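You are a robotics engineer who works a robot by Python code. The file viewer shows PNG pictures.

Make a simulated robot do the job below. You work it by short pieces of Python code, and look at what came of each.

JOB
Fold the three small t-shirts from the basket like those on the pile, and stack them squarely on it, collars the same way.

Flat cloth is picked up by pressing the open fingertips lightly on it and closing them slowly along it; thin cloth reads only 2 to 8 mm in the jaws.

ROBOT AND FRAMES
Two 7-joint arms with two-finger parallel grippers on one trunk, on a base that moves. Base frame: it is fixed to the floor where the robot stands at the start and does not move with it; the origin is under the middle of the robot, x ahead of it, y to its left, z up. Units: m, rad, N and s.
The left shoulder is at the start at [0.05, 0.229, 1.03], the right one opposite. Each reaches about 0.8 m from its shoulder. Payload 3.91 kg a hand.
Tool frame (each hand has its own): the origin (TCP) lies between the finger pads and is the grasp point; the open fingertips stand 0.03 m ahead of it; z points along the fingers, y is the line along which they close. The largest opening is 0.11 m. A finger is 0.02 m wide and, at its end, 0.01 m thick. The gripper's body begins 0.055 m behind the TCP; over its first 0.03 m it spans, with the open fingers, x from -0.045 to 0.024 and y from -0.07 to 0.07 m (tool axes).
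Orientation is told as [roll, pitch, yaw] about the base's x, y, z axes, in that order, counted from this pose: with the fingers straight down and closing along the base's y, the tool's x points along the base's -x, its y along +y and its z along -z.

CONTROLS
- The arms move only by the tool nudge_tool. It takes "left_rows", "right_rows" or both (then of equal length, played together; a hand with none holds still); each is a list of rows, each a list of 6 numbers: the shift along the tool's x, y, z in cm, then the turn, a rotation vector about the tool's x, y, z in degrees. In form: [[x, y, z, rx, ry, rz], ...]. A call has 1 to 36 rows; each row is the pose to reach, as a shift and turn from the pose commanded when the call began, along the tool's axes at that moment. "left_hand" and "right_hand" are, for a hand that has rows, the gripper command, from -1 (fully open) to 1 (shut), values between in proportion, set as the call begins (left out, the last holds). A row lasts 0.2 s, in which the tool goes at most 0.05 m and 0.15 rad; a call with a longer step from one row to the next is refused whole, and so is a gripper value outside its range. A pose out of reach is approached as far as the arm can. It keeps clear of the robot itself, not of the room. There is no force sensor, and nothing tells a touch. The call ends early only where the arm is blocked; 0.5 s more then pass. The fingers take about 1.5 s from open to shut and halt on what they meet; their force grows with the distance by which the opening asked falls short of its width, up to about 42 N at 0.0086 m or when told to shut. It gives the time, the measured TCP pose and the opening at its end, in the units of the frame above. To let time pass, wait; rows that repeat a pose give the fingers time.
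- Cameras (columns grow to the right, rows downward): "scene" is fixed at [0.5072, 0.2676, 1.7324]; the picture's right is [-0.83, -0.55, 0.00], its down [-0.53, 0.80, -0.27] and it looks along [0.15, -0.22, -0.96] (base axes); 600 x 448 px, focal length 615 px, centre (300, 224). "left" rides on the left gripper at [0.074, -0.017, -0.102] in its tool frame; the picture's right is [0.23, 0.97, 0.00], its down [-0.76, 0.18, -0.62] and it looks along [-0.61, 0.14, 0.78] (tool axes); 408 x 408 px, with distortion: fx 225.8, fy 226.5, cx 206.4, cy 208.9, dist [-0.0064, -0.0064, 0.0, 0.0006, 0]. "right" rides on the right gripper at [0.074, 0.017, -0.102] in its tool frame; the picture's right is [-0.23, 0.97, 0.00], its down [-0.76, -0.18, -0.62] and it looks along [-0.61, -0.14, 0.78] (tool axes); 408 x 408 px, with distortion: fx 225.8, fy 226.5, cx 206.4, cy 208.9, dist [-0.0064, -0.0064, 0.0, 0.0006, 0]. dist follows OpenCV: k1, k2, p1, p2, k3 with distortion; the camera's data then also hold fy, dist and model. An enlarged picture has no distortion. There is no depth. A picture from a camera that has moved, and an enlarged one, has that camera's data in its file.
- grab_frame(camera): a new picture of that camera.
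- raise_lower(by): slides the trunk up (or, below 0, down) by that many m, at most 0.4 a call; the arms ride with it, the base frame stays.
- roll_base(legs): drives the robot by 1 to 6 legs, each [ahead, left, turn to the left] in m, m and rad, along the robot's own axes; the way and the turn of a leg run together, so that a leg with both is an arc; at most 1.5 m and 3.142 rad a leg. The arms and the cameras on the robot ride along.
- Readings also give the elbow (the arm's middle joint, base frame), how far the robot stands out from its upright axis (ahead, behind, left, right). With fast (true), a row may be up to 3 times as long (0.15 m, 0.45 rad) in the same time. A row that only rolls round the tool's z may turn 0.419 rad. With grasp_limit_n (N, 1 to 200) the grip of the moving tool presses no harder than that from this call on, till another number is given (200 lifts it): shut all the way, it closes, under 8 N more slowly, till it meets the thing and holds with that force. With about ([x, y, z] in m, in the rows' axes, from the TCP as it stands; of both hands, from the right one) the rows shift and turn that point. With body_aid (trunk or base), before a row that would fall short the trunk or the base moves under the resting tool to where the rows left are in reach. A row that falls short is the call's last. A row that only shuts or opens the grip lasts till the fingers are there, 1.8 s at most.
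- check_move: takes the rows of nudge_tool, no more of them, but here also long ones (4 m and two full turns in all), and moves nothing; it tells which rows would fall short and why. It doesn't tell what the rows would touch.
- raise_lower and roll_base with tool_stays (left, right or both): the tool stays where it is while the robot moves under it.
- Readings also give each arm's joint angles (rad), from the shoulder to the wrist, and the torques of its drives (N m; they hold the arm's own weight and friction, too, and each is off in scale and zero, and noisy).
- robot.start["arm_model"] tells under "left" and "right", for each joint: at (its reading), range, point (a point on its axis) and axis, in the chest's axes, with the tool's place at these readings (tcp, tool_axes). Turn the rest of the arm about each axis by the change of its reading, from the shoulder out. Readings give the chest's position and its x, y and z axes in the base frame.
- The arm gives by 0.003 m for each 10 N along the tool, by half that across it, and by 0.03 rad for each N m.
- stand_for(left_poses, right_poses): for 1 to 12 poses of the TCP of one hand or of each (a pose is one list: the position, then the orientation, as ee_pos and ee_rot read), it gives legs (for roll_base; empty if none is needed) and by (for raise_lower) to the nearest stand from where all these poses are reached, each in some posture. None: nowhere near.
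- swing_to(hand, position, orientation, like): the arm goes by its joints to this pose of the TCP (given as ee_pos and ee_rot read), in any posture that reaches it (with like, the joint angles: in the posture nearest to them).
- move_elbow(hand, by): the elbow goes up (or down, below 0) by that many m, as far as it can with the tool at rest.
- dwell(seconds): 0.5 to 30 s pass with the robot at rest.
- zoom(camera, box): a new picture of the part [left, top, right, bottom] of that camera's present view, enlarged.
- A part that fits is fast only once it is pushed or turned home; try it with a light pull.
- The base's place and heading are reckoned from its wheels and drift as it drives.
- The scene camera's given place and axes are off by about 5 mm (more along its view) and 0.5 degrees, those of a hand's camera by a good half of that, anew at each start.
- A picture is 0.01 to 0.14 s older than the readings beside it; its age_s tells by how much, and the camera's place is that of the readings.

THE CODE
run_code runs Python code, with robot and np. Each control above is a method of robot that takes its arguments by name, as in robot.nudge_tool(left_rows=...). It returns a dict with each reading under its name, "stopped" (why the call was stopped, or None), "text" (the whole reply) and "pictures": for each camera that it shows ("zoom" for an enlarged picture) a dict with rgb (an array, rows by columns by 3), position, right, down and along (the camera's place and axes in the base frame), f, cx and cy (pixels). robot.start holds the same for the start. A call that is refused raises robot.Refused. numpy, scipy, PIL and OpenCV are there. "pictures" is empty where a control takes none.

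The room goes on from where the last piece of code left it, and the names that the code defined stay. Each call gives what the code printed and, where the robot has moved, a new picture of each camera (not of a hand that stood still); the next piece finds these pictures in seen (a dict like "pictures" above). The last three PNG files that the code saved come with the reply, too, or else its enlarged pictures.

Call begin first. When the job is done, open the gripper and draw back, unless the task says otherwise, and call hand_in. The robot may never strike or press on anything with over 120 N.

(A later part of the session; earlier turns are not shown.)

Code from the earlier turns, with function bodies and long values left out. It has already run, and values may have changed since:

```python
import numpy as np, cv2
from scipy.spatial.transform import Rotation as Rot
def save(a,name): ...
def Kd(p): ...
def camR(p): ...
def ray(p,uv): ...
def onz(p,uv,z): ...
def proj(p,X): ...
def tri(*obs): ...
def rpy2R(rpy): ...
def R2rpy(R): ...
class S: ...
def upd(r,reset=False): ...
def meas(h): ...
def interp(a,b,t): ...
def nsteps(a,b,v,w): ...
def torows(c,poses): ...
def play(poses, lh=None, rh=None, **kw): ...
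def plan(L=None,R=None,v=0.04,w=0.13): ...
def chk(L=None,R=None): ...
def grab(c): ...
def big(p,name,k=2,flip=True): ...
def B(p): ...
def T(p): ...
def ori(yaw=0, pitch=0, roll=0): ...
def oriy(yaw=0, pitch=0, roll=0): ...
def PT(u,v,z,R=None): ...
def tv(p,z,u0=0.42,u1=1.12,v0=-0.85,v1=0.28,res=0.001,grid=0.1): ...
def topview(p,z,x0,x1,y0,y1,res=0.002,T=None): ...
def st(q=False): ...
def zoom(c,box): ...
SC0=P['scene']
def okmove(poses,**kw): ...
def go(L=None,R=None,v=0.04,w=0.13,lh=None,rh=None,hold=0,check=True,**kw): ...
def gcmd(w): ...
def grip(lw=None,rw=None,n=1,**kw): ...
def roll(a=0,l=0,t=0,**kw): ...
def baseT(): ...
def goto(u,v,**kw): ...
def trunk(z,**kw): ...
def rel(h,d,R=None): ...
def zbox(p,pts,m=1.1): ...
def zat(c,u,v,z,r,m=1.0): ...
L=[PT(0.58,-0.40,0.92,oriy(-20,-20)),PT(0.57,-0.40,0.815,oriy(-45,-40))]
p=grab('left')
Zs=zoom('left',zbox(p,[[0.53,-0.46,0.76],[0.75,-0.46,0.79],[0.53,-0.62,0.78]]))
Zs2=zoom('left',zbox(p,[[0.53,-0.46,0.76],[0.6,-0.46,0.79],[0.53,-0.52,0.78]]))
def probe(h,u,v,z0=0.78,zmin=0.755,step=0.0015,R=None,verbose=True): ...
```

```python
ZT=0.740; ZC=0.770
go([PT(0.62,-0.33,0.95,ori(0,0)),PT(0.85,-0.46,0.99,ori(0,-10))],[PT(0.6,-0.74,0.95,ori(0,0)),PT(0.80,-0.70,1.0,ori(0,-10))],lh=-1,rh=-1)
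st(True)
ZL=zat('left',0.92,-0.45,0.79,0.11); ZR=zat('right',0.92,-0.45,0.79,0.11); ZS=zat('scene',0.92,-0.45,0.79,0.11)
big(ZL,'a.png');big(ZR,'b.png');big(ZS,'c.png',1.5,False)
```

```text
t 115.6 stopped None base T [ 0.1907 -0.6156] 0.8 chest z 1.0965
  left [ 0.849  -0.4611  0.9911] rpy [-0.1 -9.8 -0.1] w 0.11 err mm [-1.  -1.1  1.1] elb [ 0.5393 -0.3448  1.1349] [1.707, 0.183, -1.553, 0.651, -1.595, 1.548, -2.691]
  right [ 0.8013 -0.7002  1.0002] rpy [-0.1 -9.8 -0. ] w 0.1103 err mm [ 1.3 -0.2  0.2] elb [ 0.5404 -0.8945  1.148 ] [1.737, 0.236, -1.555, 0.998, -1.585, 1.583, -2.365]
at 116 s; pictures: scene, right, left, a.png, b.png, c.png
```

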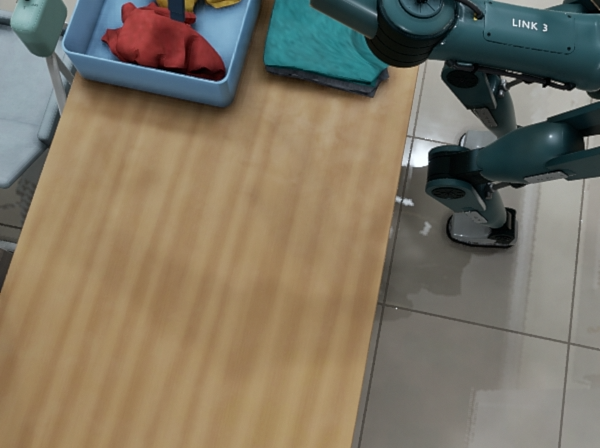

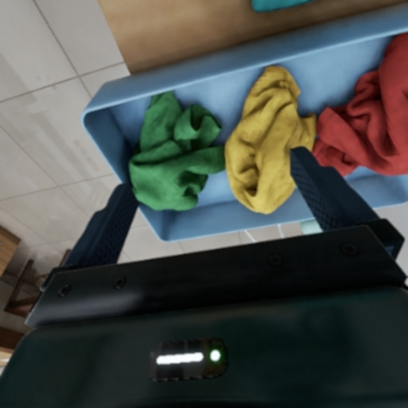

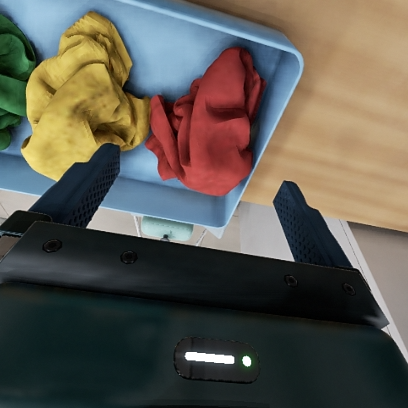

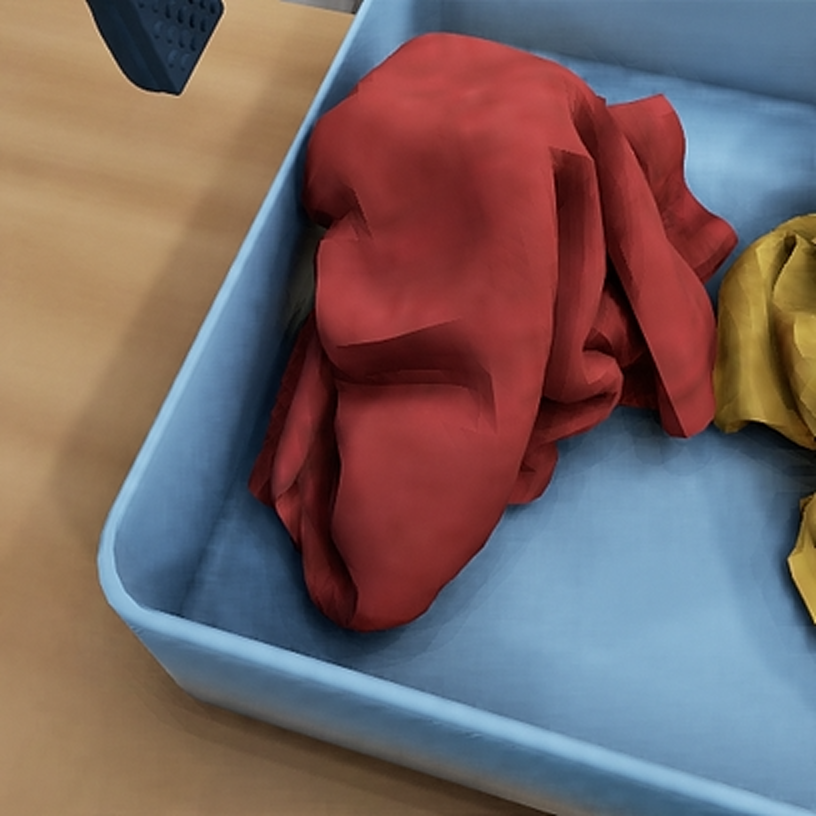

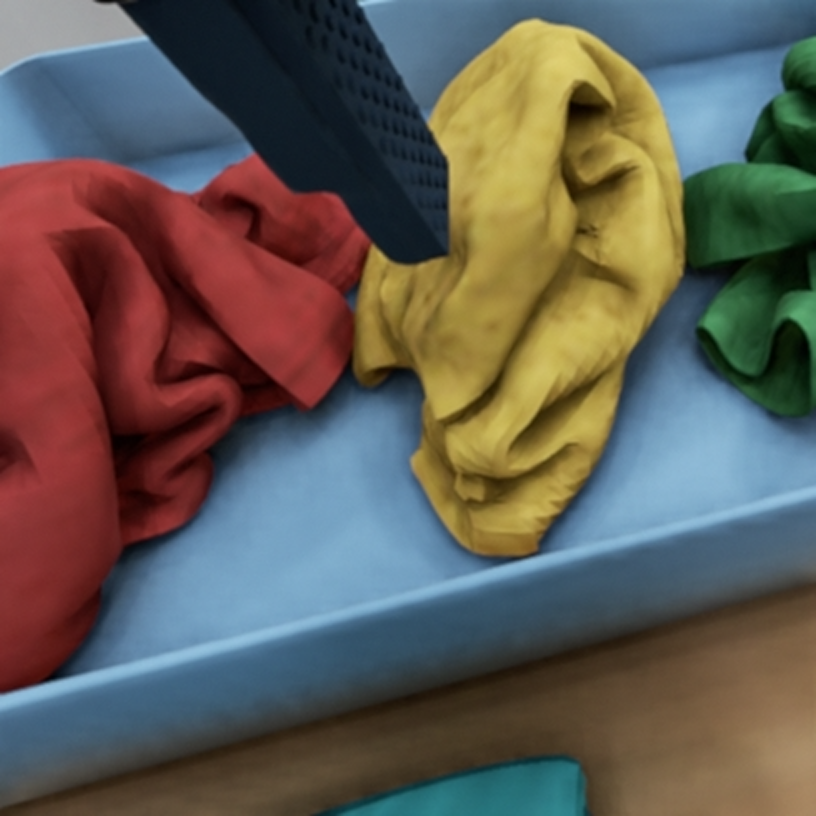

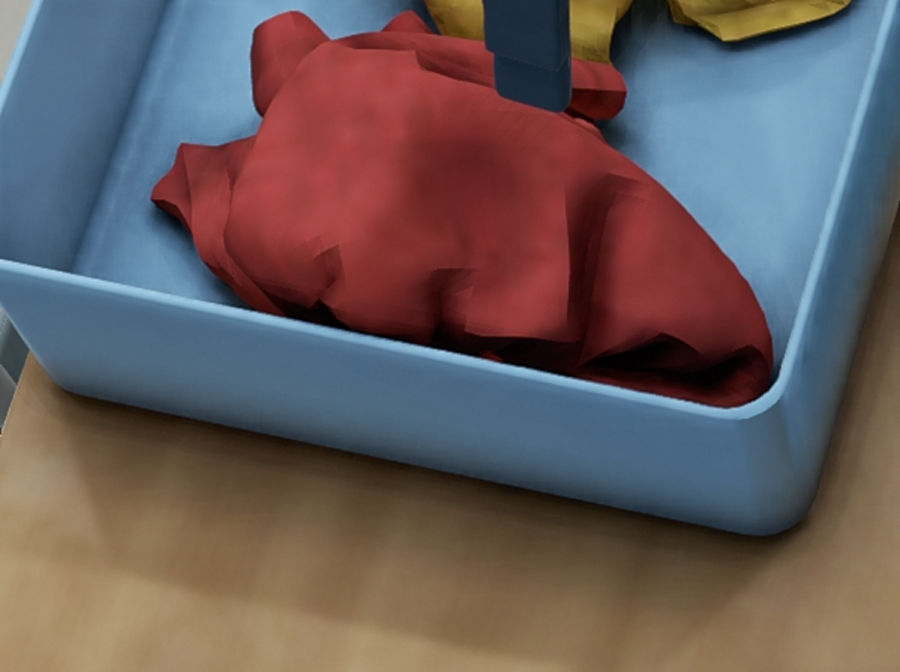

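```python
def fb(x,y,k=2): return (407.5-(x+0.5)/k+0.5-0.5, 407.5-(y+0.5)/k+0.5-0.5)
def triT(*o):
    X,e=tri(*o); return T(X),e
print(triT((ZL,fb(667,433)),(ZR,fb(310,408))))
print(triT((ZL,fb(553,150)),(ZR,fb(50,235))))
print(triT((ZL,fb(597,97)),(ZR,fb(78,178))))
print(triT((ZL,fb(716,310)),(ZR,fb(345,297))))
```

```text
(array([ 0.9025, -0.5231,  0.7533]), [0.0, 0.0])
(array([ 0.9354, -0.4675,  0.853 ]), [0.0008, 0.0008])
(array([ 0.9499, -0.478 ,  0.8647]), [0.0011, 0.0011])
(array([ 0.9456, -0.5358,  0.7655]), [0.0007, 0.0007])
at 116 s; pictures: none, as the robot has not moved
```

```python
def TIP(u,v,z,R): return (B([u,v,z])-0.03*R[:,2],R)
def tip(h,cmd=False):
    p,R=S.cmd[h] if cmd else meas(h); return T(p+0.03*R[:,2])
Rg=ori(0,-32)
go(TIP(0.885,-0.465,0.90,Rg),PT(0.62,-0.78,1.0,ori(0,0)),lh=gcmd(0.06))
go(TIP(0.925,-0.465,0.812,Rg),v=0.02)
grip(0,None,n=2); st()
go(TIP(0.90,-0.465,0.95,Rg),v=0.03); st()
```

```text
t 123.8 stopped None base T [ 0.1907 -0.6156] 0.8 chest z 1.0997
  left [ 0.9068 -0.4657  0.8377] rpy [ -0.2 -32.1   0.1] w 0.0063 err mm [-2.3 -0.7  0.3] elb [ 0.5385 -0.3366  1.0551] 
  right [ 0.6197 -0.7797  1.0014] rpy [-0.2 -0.1 -0.1] w 0.1103 err mm [-0.3  0.3  1.4] elb [ 0.48   -1.0422  1.1421] 
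t 125.4 stopped None base T [ 0.1907 -0.6156] 0.8 chest z 1.0996
  left [ 0.8836 -0.4651  0.9752] rpy [ -0.2 -32.1   0.1] w 0.0062 err mm [-0.5 -0.1 -0.2] elb [ 0.5329 -0.2996  1.131 ] 
  right [ 0.6198 -0.7796  1.0013] rpy [-0.2 -0.1 -0.1] w 0.1103 err mm [-0.2  0.4  1.3] elb [ 0.48   -1.0422  1.1421]
at 125 s; pictures: scene, right, left
```

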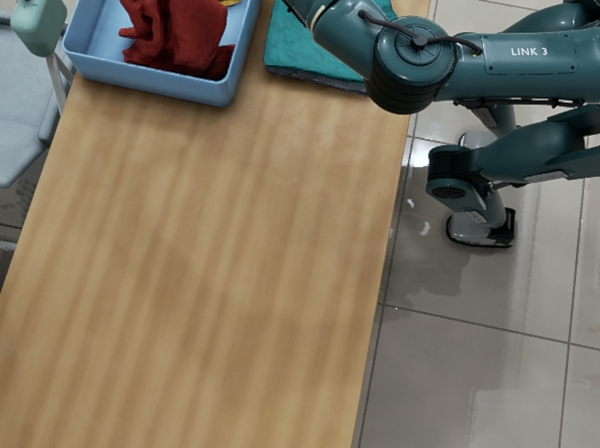

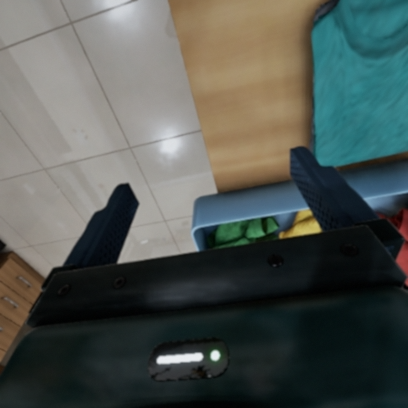

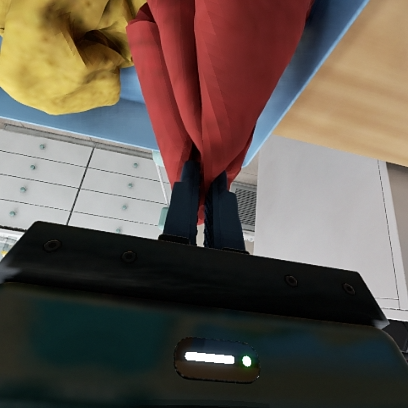

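```python
import time; t0=time.time()
go(TIP(0.88,-0.465,1.25,ori(0,-55)),PT(0.62,-0.76,1.0,oriy(15,-10)),v=0.04); st(); print(time.time()-t0)
```

```text
t 128.5 stopped None base T [ 0.1907 -0.6156] 0.8 chest z 1.0996
  left [ 0.8542 -0.4655  1.2697] rpy [  0.5 -54.8  -0.2] w 0.0062 err mm [-1.2 -0.5  2.5] elb [ 0.4937 -0.2929  1.2458] 
  right [ 0.6201 -0.7591  1.0015] rpy [ 0.3 -9.8 15.2] w 0.1103 err mm [0.1 0.9 1.5] elb [ 0.4772 -1.045   1.1409] 
25.62849235534668
at 128 s; pictures: scene, right, left
```

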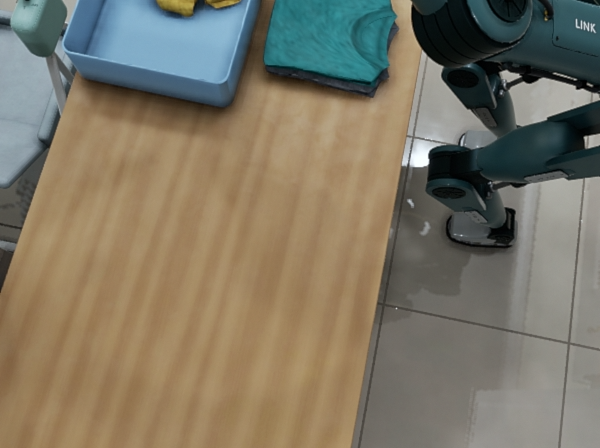

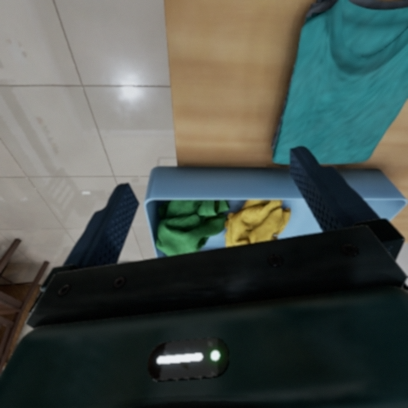

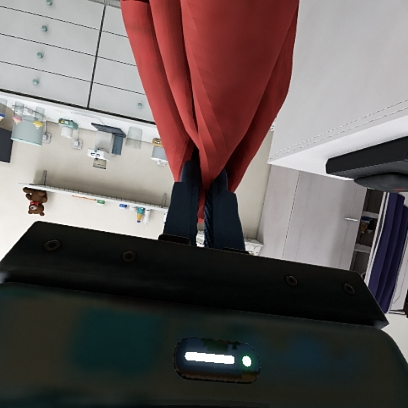

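```python
t0=time.time()
def shift(vt,ut=0.19):
    bu,bv,h=baseT()
    c,s=np.cos(h),np.sin(h)
    def loc(du,dv): return [float(c*du+s*dv),float(-s*du+c*dv),0.]
    upd(robot.roll_base(legs=[loc(0.095-bu,0),loc(0,vt-bv)]),True)
    bu,bv,h=baseT(); c,s=np.cos(h),np.sin(h)
    upd(robot.roll_base(legs=[loc(ut-bu,vt-bv)]),True)
shift(-0.12); st(); print(time.time()-t0)
```

```text
t 137.1 stopped None base T [ 0.185  -0.1207] -0.0 chest z 1.0993
  left [0.8573 0.0262 1.2696] rpy [  0.3 -54.9  -0.7] w 0.0062 err mm [0. 0. 0.] elb [0.4983 0.2027 1.2435] 
  right [ 0.6199 -0.2642  1.0017] rpy [ 0.2 -9.8 14.5] w 0.1103 err mm [0. 0. 0.] elb [ 0.475  -0.5481  1.1364] 
56.059598445892334
at 137 s; pictures: scene, right, left
```

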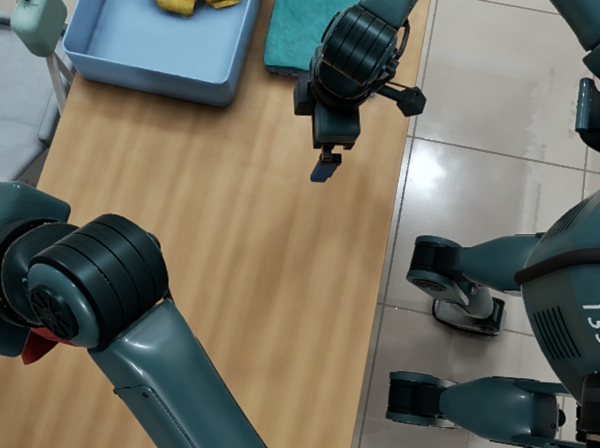

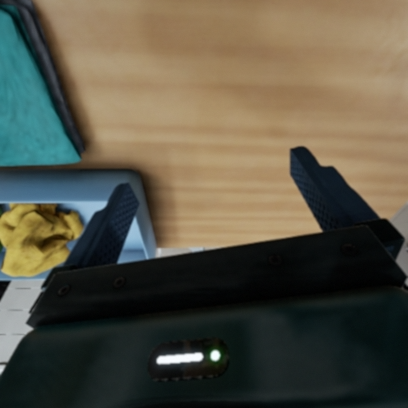

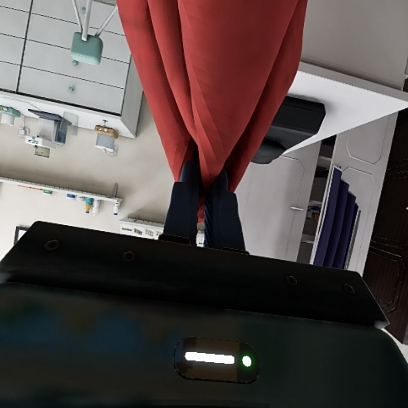

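```python
def tryg(*a,**k):
    try: go(*a,**k); return True
    except RuntimeError as e: print(e); return False
tryg(TIP(0.82,-0.05,1.25,ori(0,-60)),PT(0.62,-0.33,1.08,oriy(40,-65))); st(True)
ZR=zat('right',0.82,-0.05,1.08,0.15); big(ZR,'a.png')
```

```text
t 141.8 stopped None base T [ 0.1855 -0.1205] -0.0 chest z 1.0994
  left [ 0.7924 -0.049   1.2633] rpy [ -0.3 -60.    0. ] w 0.0062 err mm [-1.6  1.  -1.7] elb [0.4926 0.201  1.258 ] [2.119, 0.354, -1.511, 1.395, -2.011, 1.372, -2.075]
  right [ 0.6207 -0.3306  1.0792] rpy [  0.  -65.2  40. ] w 0.1103 err mm [ 0.7 -0.6 -0.8] elb [ 0.2873 -0.6563  1.105 ] [1.527, 1.496, -1.279, 2.356, -1.679, 0.635, -2.834]
at 142 s; pictures: scene, right, left, a.png
```

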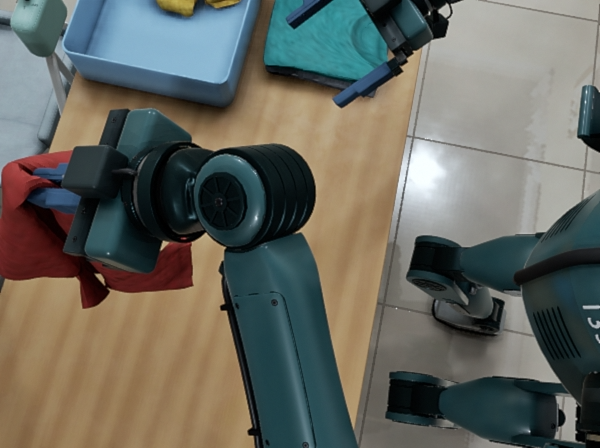

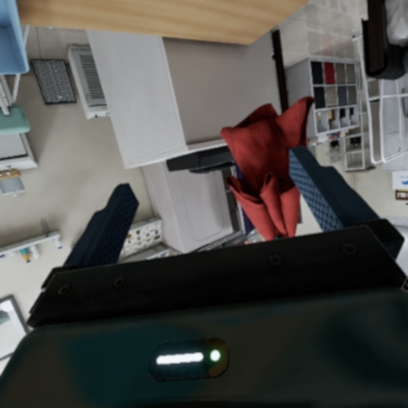

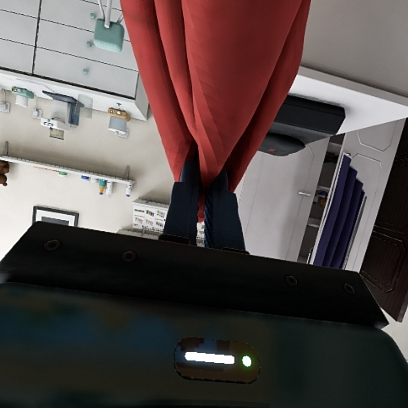

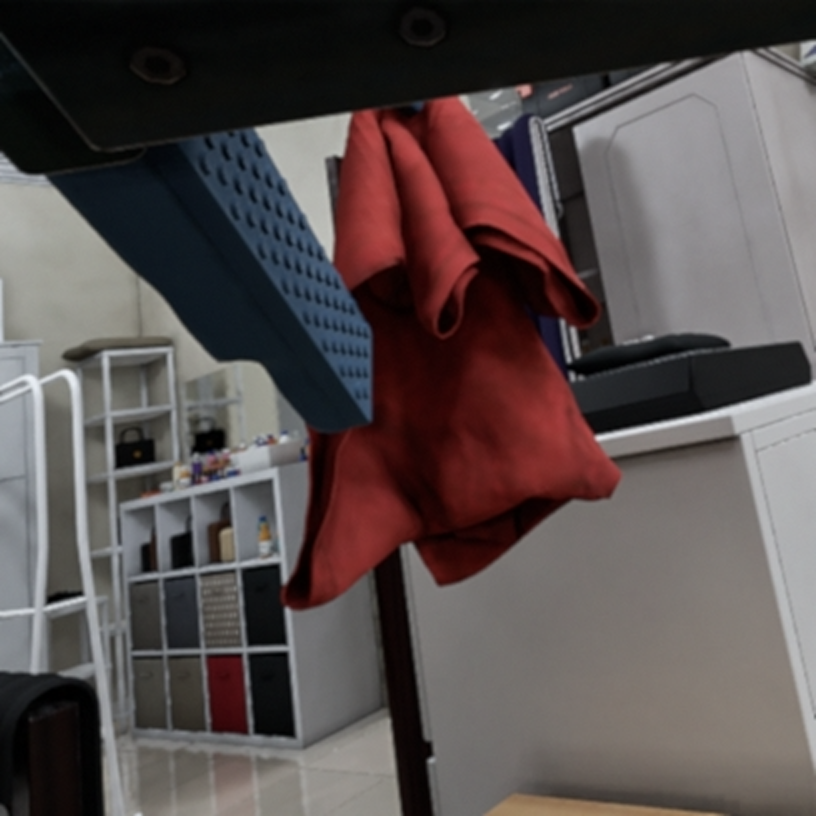

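```python
print(triT((ZR,fb(285,600)),(seen['scene'],(192,285))),triT((ZR,fb(285,600)),(seen['scene'],(191,243))))
tryg(None,PT(0.55,-0.25,1.0,oriy(15,-68))); st(True)
ZR2=zat('right',0.82,-0.05,1.08,0.15); big(ZR2,'a.png')
```

```text
(array([ 0.7228, -0.0376,  1.0059]), [0.0003, 0.0003]) (array([ 0.7192, -0.0767,  1.0152]), [0.0169, 0.0169])
not moved: right hand would fall short: row 2, 3, 4 (row 2: joint 4 at its end (1 is at the shoulder); short by 0.032 m and 0.105 rad; the last pose is in reach with the trunk moved by 0.15 m; with body_aid the robot looks for a place from which the rows are in reach)
t 141.8 stopped None base T [ 0.1855 -0.1205] -0.0 chest z 1.0994
  left [ 0.7924 -0.049   1.2633] rpy [ -0.3 -60.    0. ] w 0.0062 err mm [-1.6  1.  -1.7] elb [0.4926 0.201  1.258 ] [2.119, 0.354, -1.511, 1.395, -2.011, 1.372, -2.075]
  right [ 0.6207 -0.3306  1.0792] rpy [  0.  -65.2  40. ] w 0.1103 err mm [ 0.7 -0.6 -0.8] elb [ 0.2873 -0.6563  1.105 ] [1.527, 1.496, -1.279, 2.356, -1.679, 0.635, -2.834]
at 144 s; pictures: scene, a.png
```

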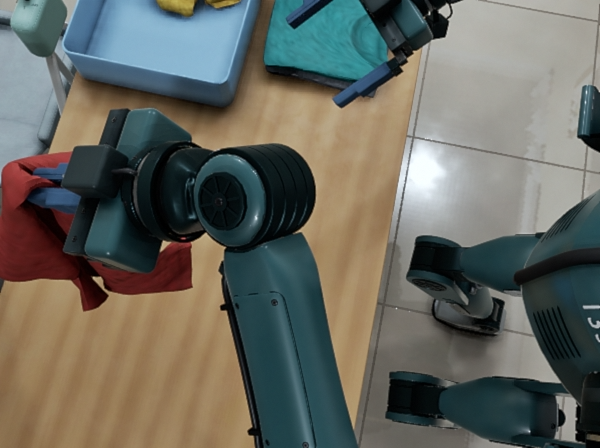

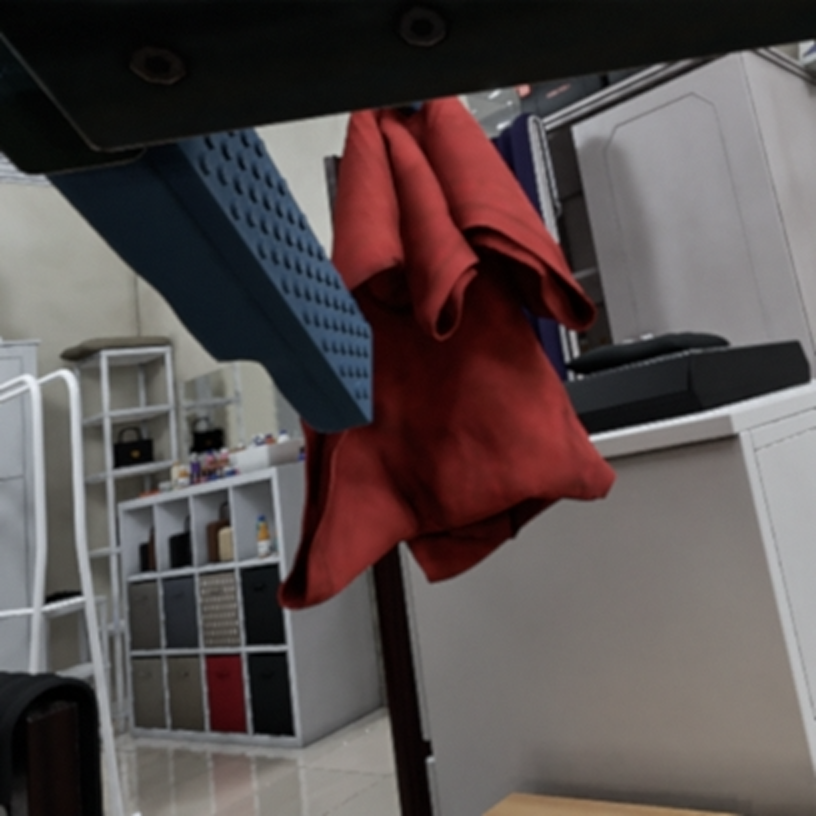

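```python
t0=time.time()
PARK_R=PT(0.58,-0.48,1.0,ori(0,0)); PARK_L=PT(0.55,0.28,0.98,ori(0,0))
go(TIP(0.72,-0.22,1.08,ori(0,-30)),PARK_R,hold=3)
go([TIP(0.72,-0.21,1.0,ori(0,-20)),TIP(0.745,-0.10,0.87,ori(0,-10)),TIP(0.78,0.02,0.78,ori(0,-10))],v=0.03)
grip(0.06,None,n=2)
go([TIP(0.78,0.04,0.90,ori(0,-10)),PARK_L])
def view(name='a.png',z=0.75,box=(0.44,1.08,-0.45,0.22),res=0.0008):
    p=grab('scene'); u0,u1,v0,v1=box
    im=tv(p,z,u0,u1,v0,v1,res=res,grid=0.05); save(im,name); return p
view(); print(time.time()-t0)
```

```text
83.63149833679199
at 155 s; pictures: scene, right, left, a.png
```

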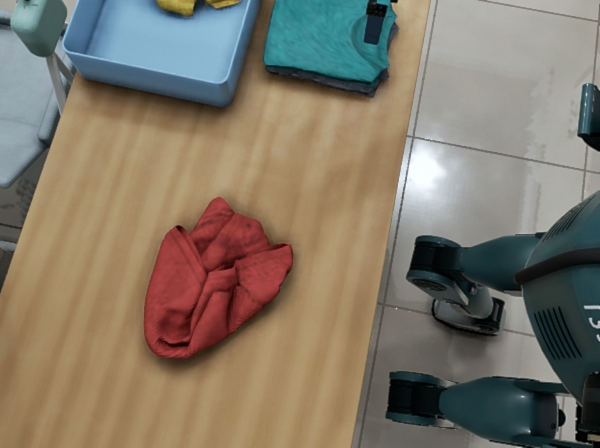

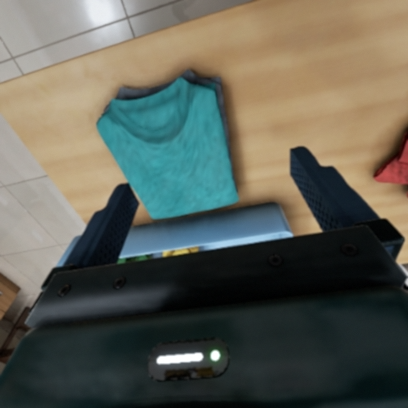

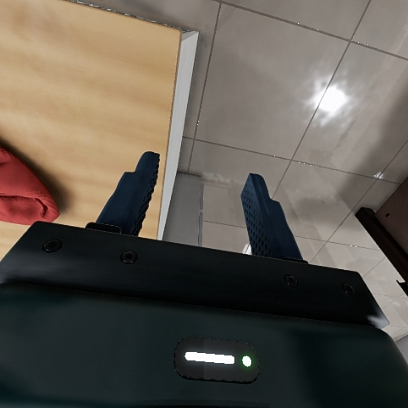

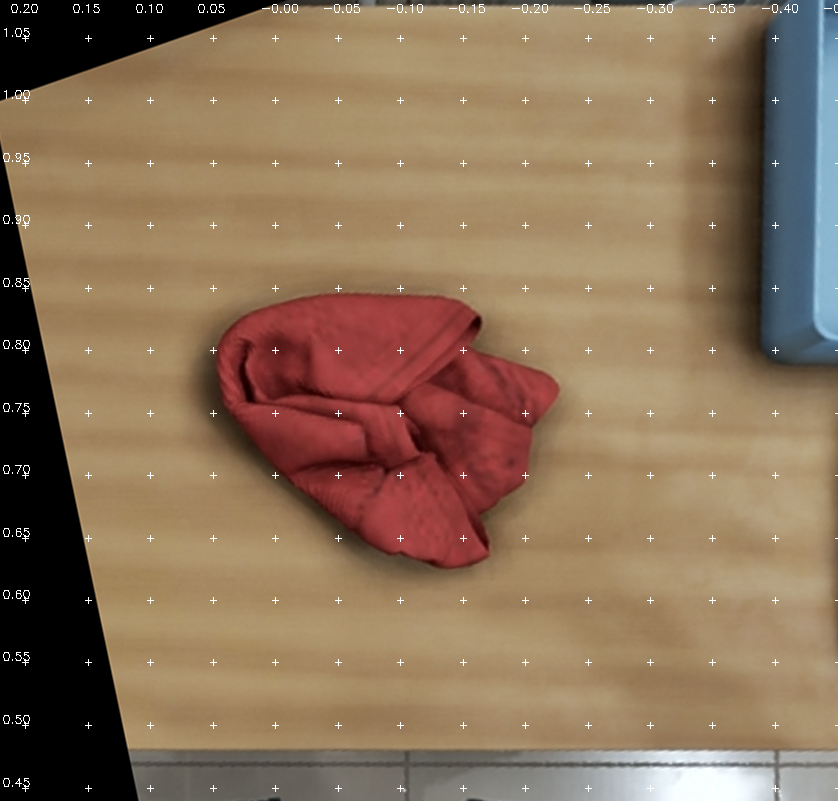

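```python
t0=time.time()
CAL=[]
def calshot(h):
    q=tip(h); p=grab('scene'); c=proj(p,B(q))[0]
    z=zoom('scene',[c[0]-50,c[1]-37,c[0]+50,c[1]+37]); c2=proj(z,B(q))[0]
    im=z['rgb'].copy(); R=meas(h)[1]
    for a in (-0.008,0.008):
        for b in (-0.01,0.01):
            k=proj(z,B(q)+a*R[:,0]+b*R[:,1])[0]; cv2.circle(im,(int(round(k[0])),int(round(k[1]))),2,(255,255,0),-1)
    cv2.drawMarker(im,(int(round(c2[0])),int(round(c2[1]))),(255,0,0),cv2.MARKER_CROSS,9,1)
    CAL.append((h,q,R,z,c2)); print(h,q,c2)
    x,y=int(round(c2[0])),int(round(c2[1]))
    return cv2.resize(cv2.copyMakeBorder(im,100,100,100,100,0)[y:y+200,x:x+200],None,fx=2,fy=2,interpolation=cv2.INTER_CUBIC)
ims=[]
go([TIP(0.58,0.10,0.88,ori(0,-30)),TIP(0.62,0.05,0.77,ori(0,-35))],[TIP(0.58,-0.34,0.92,ori(0,-30)),TIP(0.62,-0.33,0.77,ori(0,-35))],lh=1,rh=1,hold=3)
ims+=[calshot('left'),calshot('right')]
go([TIP(0.65,0.12,0.88,ori(0,-35)),TIP(0.90,0.12,0.86,ori(0,-35)),TIP(0.90,0.12,0.77,ori(0,-35))],[TIP(0.62,-0.3,0.88,ori(0,-35)),TIP(0.90,-0.28,0.86,ori(0,-35)),TIP(0.90,-0.28,0.77,ori(0,-35))],hold=1)
ims+=[calshot('left'),calshot('right')]
go([TIP(0.85,0.12,0.98,ori(0,-35)),TIP(0.72,0.05,0.98,ori(0,-35))],[TIP(0.85,-0.25,0.98,ori(0,-35)),TIP(0.72,-0.22,0.98,ori(0,-35))],hold=1)
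ims+=[calshot('left'),calshot('right')]
save(np.vstack([np.hstack(ims[0::2]),np.hstack(ims[1::2])]),'a.png'); print(time.time()-t0)
```

```text
left [0.6189 0.0528 0.7688] [298.0224 222.9993]
right [ 0.621  -0.3304  0.7694] [301.9436 222.9856]
left [0.8982 0.1195 0.768 ] [299.8689 225.3969]
right [ 0.8997 -0.2805  0.7705] [299.6873 223.6249]
left [0.7201 0.0511 0.98  ] [299.9489 223.6763]
right [ 0.7209 -0.2207  0.9796] [298.4692 226.8377]
27.093214511871338
at 164 s; pictures: scene, right, left, a.png
```

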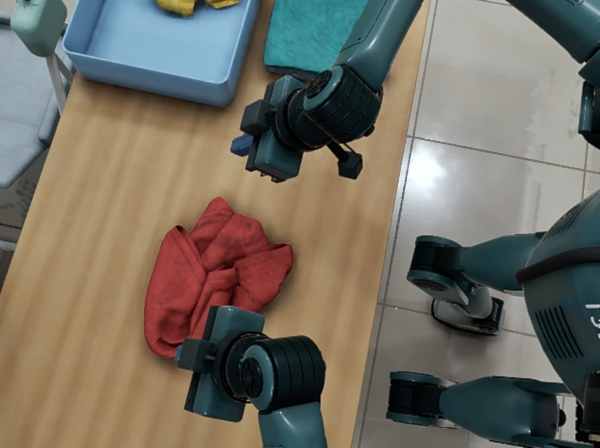

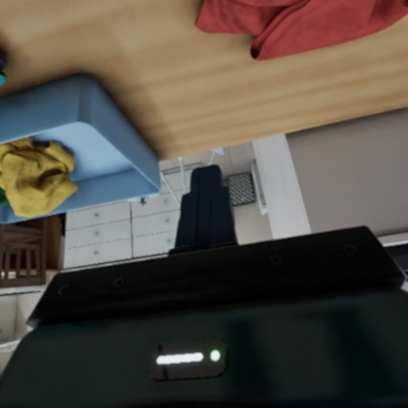

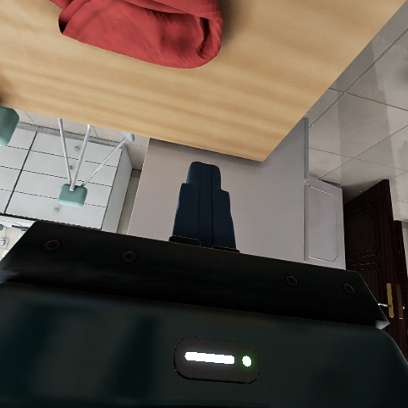

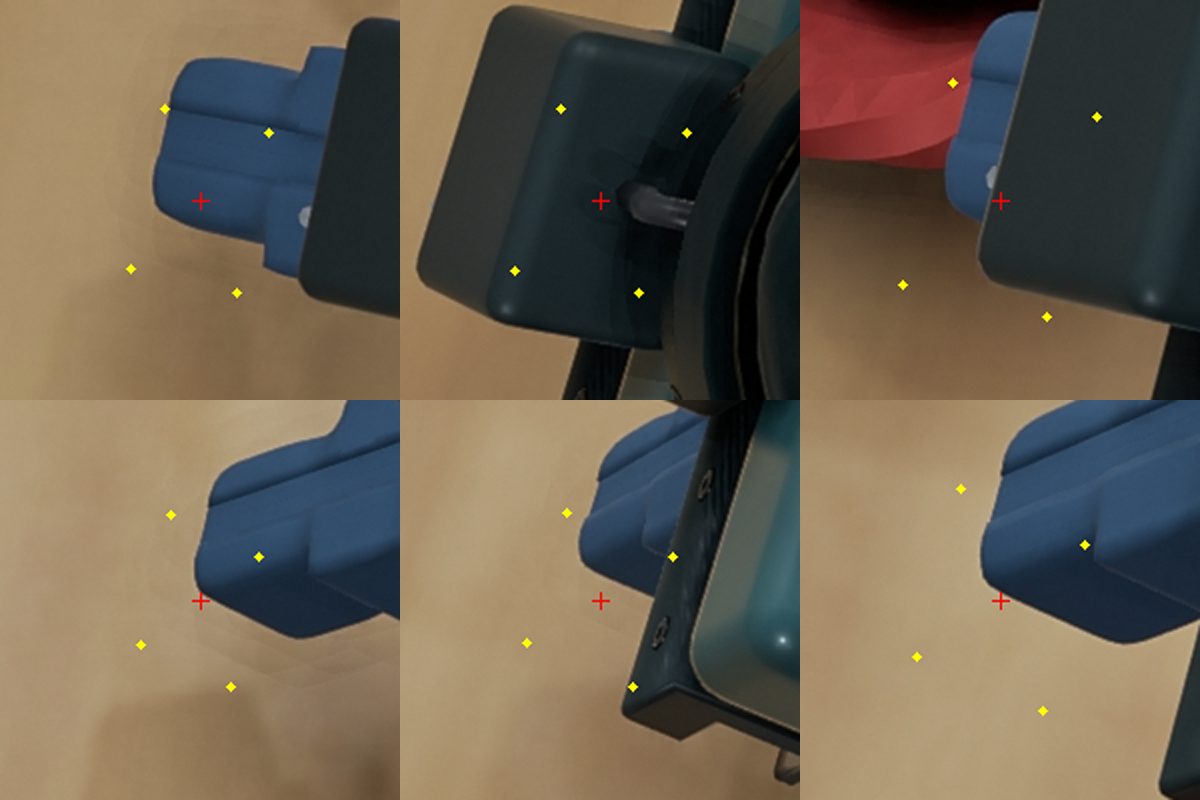

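```python
from scipy.optimize import least_squares
offs={0:(15,-51),1:(50,-60),3:(45,-78),4:(34,-76),5:(55,-76)}
OBS=[]
for i,o in offs.items():
    h,q,R,z,c2=CAL[i]; X=B(q)-0.008*R[:,0]
    OBS.append((z,X,R,proj(z,X)[0]+np.array(o)/2))
def corr(p,x):
    p=dict(p); Rm=Rot.from_rotvec(x[3:6]).as_matrix()
    p['position']=np.array(p['position'])+x[:3]
    for k in ('right','down','along'): p[k]=Rm@np.array(p[k])
    return p
def res(x):
    r=[(proj(corr(z,x),X+x[6]*R[:,2])[0]-uv)/3 for z,X,R,uv in OBS]
    return np.r_[np.concatenate(r),x[:3]/0.008,x[3:6]/0.008,x[6]/0.002]
s=least_squares(res,np.zeros(7),x_scale=0.005); print(T(s.x[:3]),np.degrees(T(s.x[3:6])),s.x[6],s.fun)
SCX=s.x[:6].copy()
def grab(c):
    p=robot.grab_frame(camera=c)['pictures'][c]
    return corr(p,SCX) if c=='scene' else p
def zoom(c,box):
    p=robot.zoom(camera=c,box=[int(round(x)) for x in box])['pictures']['zoom']
    return corr(p,SCX) if c=='scene' else p
go(PARK_L,PARK_R)
def zview(u,v,r,name='a.png',z=0.75,res=None,grid=0.05):
    p=zat('scene',u,v,z,r*0.85); res=res or 2*r/850
    im=tv(p,z,u-r,u+r,v-r,v+r,res=res,grid=grid); save(im,name); return p
ZS=zview(0.74,-0.09,0.17)
sc0=corr(SC0,SCX); print([T(onz(sc0,uv,0.74)) for uv in [(435,0),(355,448),(90,0),(0,295)]])
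```

```text
[ 0.0044  0.0038 -0.0044] [0.1633 0.1992 0.6116] -0.0003543569653975133 [ 1.032  -0.7582 -0.0111  0.7425 -0.4513 -0.0363 -0.6031  0.1414  0.0794
 -0.0122  0.3314  0.6434 -0.5533  0.1703  0.5356  1.3343 -0.1772]
[array([ 0.4796, -0.6766,  0.74  ]), array([0.4735, 0.1234, 0.74  ]), array([ 1.1028, -0.5375,  0.74  ]), array([1.0772, 0.0187, 0.74  ])]
at 166 s; pictures: scene, right, left, a.png
```

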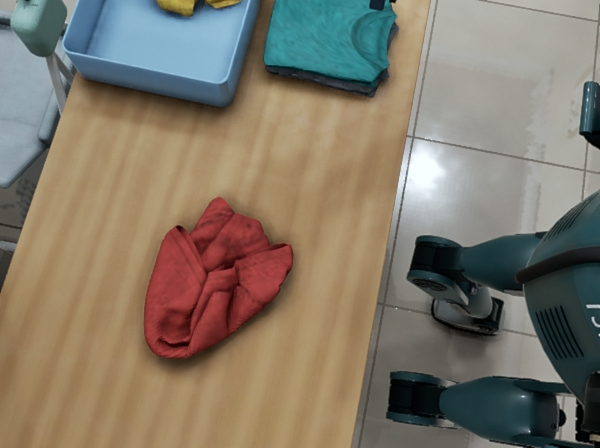

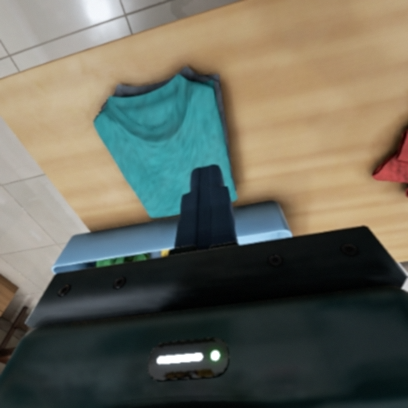

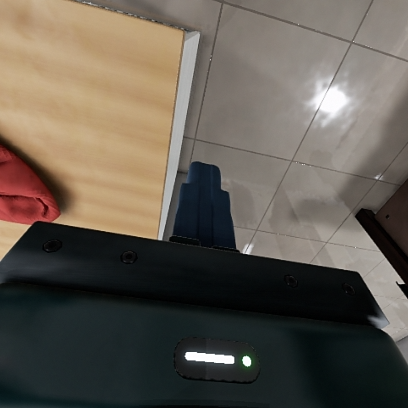

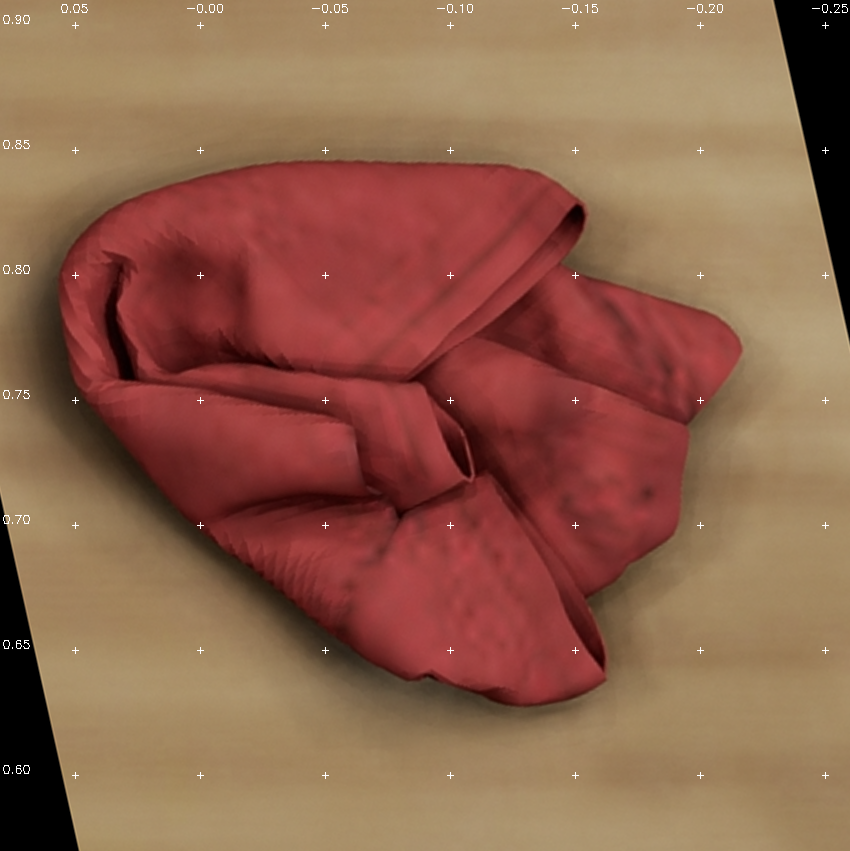

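```python
tryg(PT(0.62,0.05,0.90,oriy(-25,-10)),PT(0.66,-0.27,0.88,oriy(30,-15)),lh=-1,rh=-1,hold=2); st(True)
ZL=zat('left',0.75,-0.10,0.77,0.11); ZR=zat('right',0.75,-0.10,0.77,0.11)
big(ZL,'a.png');big(ZR,'b.png')
```

```text
t 168.1 stopped None base T [ 0.1854 -0.1206] -0.0 chest z 1.1063
  left [0.619  0.0492 0.897 ] rpy [ -0.1 -10.1 -25.1] w 0.1098 err mm [-1.  -0.8 -3. ] elb [0.4553 0.3341 1.1119] [1.607, 0.855, -1.693, 2.039, -1.712, 1.347, -2.382]
  right [ 0.6596 -0.2698  0.877 ] rpy [ -0.4 -15.1  30.4] w 0.1097 err mm [-0.4  0.2 -3. ] elb [ 0.4665 -0.5543  1.0609] [1.365, 0.801, -1.468, 1.922, -1.876, 1.361, -2.536]
at 168 s; pictures: scene, right, left, a.png, b.png
```

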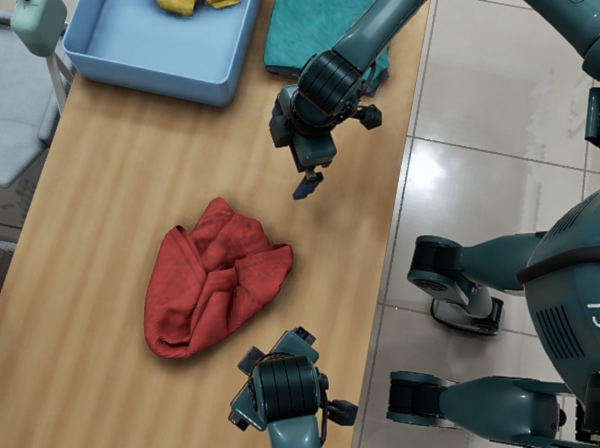

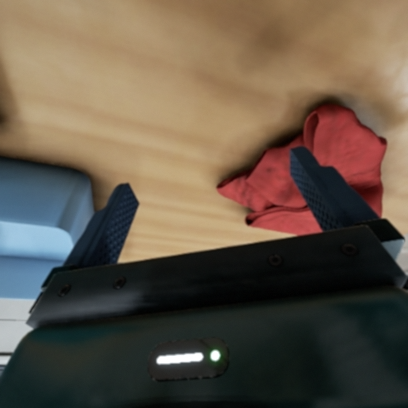

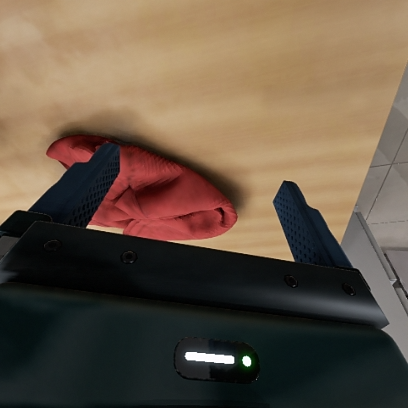

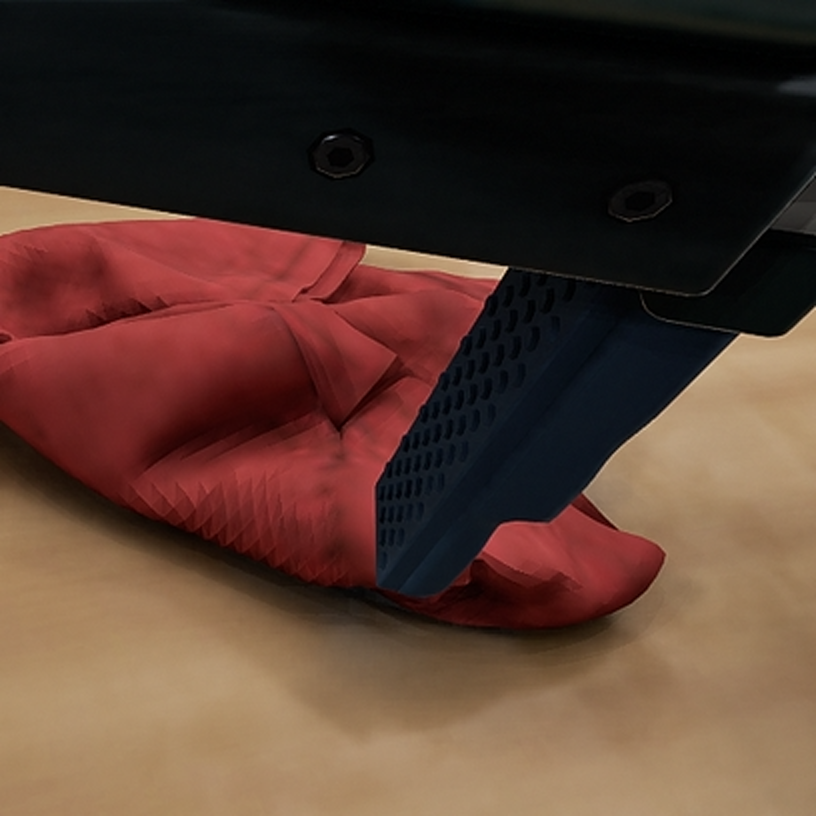

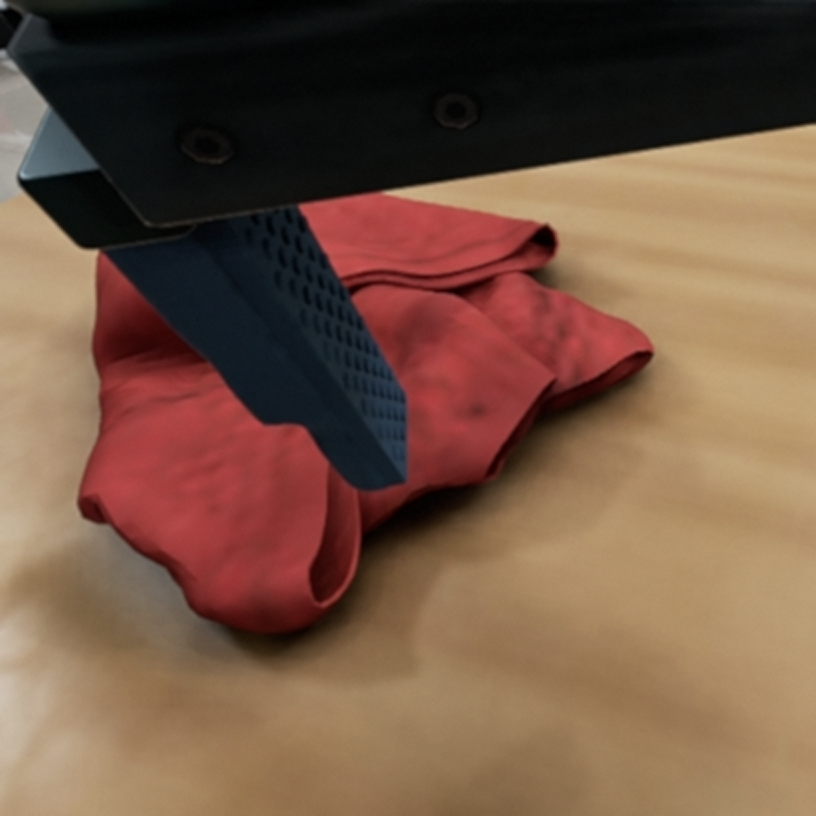

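```python
def sv(p,u,v,z=0.75): return (p,proj(p,B([u,v,z]))[0])
print('A',triT(sv(ZS,0.824,-0.153),(ZR,fb(557,240))))
print('pleat tip',triT(sv(ZS,0.717,-0.108),(ZL,fb(398,358))))
print('pleat top',triT(sv(ZS,0.741,-0.061),(ZL,fb(290,330))))
print('hem valley',triT(sv(ZS,0.758,-0.085),(ZL,fb(322,300))))
print('sleeve',triT(sv(ZS,0.637,-0.162),(ZL,fb(665,555)),(ZR,fb(322,608))))
print('far',triT(sv(ZS,0.77,-0.217),(ZR,fb(654,352))))
print('mid',triT(sv(ZS,0.739,-0.195),(ZR,fb(556,380))))
CAMOFF={'left':np.array([0.074,-0.017,-0.102]),'right':np.array([0.074,0.017,-0.102])}
def LOOK(h,u,v,z,yaw=0,pitch=0,dist=0.28,roll=0):
    R=oriy(yaw,pitch,roll); d=np.array([-0.211,0.045 if h=='left' else -0.045,1.105]); d/=np.linalg.norm(d)
    return (B([u,v,z])-dist*R@d-R@CAMOFF[h],R)
tryg(PT(0.60,0.12,0.92,oriy(0,-10)),LOOK('right',0.73,-0.09,0.78,25,-25,0.28)); st(True)
ZR=zat('right',0.73,-0.09,0.78,0.09); big(ZR,'a.png')
```

```text
A (array([ 0.8204, -0.15  ,  0.7676]), [0.0012, 0.0012])
pleat tip (array([ 0.7118, -0.0998,  0.7911]), [0.0012, 0.0012])
pleat top (array([ 0.7299, -0.0598,  0.7964]), [0.0058, 0.0058])
hem valley (array([ 0.7474, -0.0824,  0.7921]), [0.0047, 0.0047])
sleeve (array([ 0.6397, -0.1604,  0.7625]), [0.0038, 0.0016, 0.0024])
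far (array([ 0.7688, -0.2151,  0.7586]), [0.0008, 0.0008])
mid (array([ 0.7361, -0.1903,  0.7685]), [0.0003, 0.0003])
t 169.6 stopped None base T [ 0.1854 -0.1206] -0.0 chest z 1.1063
  left [0.5993 0.1215 0.919 ] rpy [ -0.2 -10.3  -0.1] w 0.1098 err mm [-0.7  1.5 -1. ] elb [0.403  0.3728 1.1191] [1.646, 1.077, -1.663, 2.147, -1.71, 1.44, -2.068]
  right [ 0.6841 -0.1171  0.9455] rpy [ -0.1 -24.9  25.2] w 0.1097 err mm [ 0.1  0.8 -0.2] elb [ 0.5373 -0.4421  1.0831] [1.477, 0.368, -1.429, 1.763, -1.993, 1.438, -2.19]
at 170 s; pictures: scene, right, left, a.png
```

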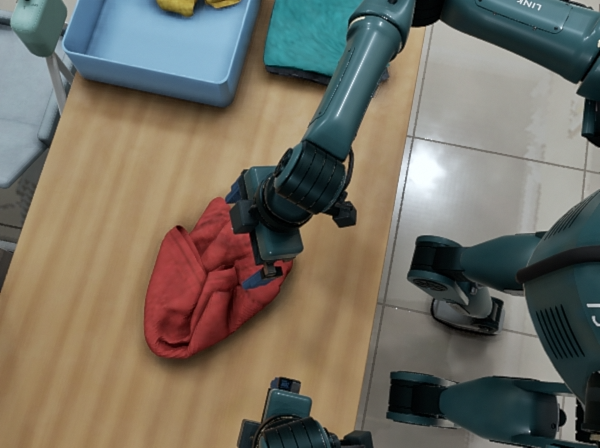

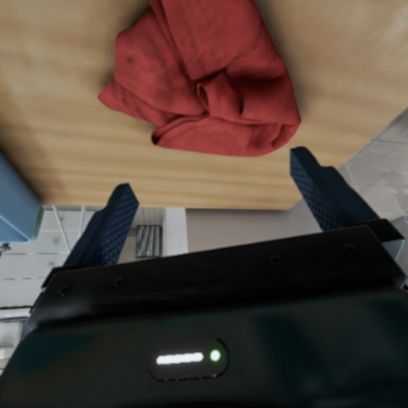

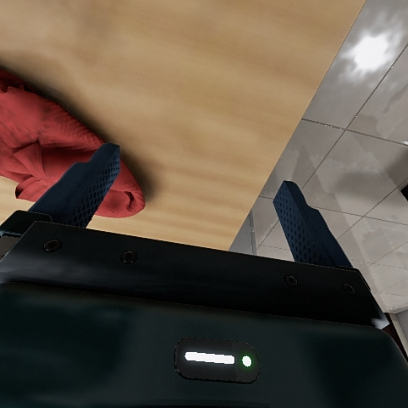

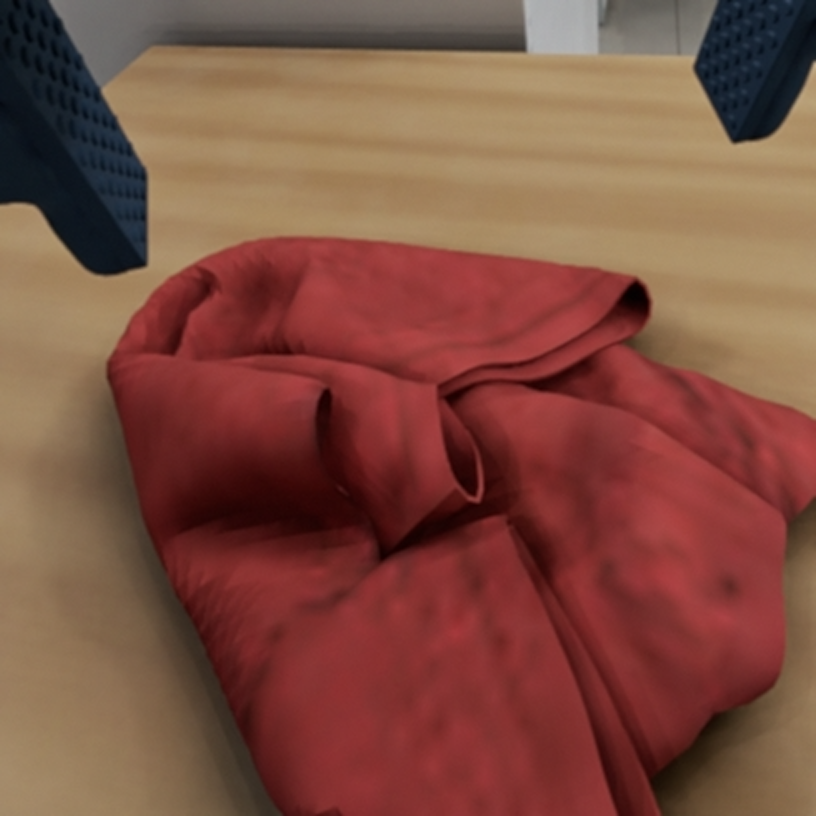

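```python
print('lobe3 top',triT(sv(ZS,0.741,-0.061),(ZR,fb(326,390))))
print('lobe2',triT(sv(ZS,0.717,-0.108),(ZR,fb(478,502))))
go(None,PT(0.70,-0.33,0.95,oriy(-20,-10)))
go([PT(0.66,0.03,0.92,oriy(45,0)),TIP(0.722,-0.048,0.85,oriy(90,0))],lh=gcmd(0.04),hold=1); st(True)
ZL=zoom('left',[100,40,310,250]); big(ZL,'a.png')
```

```text
lobe3 top (array([ 0.731 , -0.0534,  0.809 ]), [0.0, 0.0])
lobe2 (array([ 0.7115, -0.1014,  0.7951]), [0.0018, 0.0018])
t 174.9 stopped None base T [ 0.1855 -0.1205] -0.0 chest z 1.1075
  left [ 0.7208 -0.0477  0.8784] rpy [ 0.2 -0.1 90.2] w 0.0405 err mm [-1.2  0.3 -1.6] elb [0.5372 0.1888 1.1047] [1.56, 0.318, -1.681, 1.304, -1.548, 1.463, -0.588]
  right [ 0.703  -0.33    0.9499] rpy [  0.  -10.2 -20. ] w 0.1097 err mm [ 3.  -0.  -0.1] elb [ 0.481  -0.5453  1.091 ] [1.487, 0.759, -1.367, 1.705, -1.782, 1.674, -1.873]
at 175 s; pictures: scene, right, left, a.png
```

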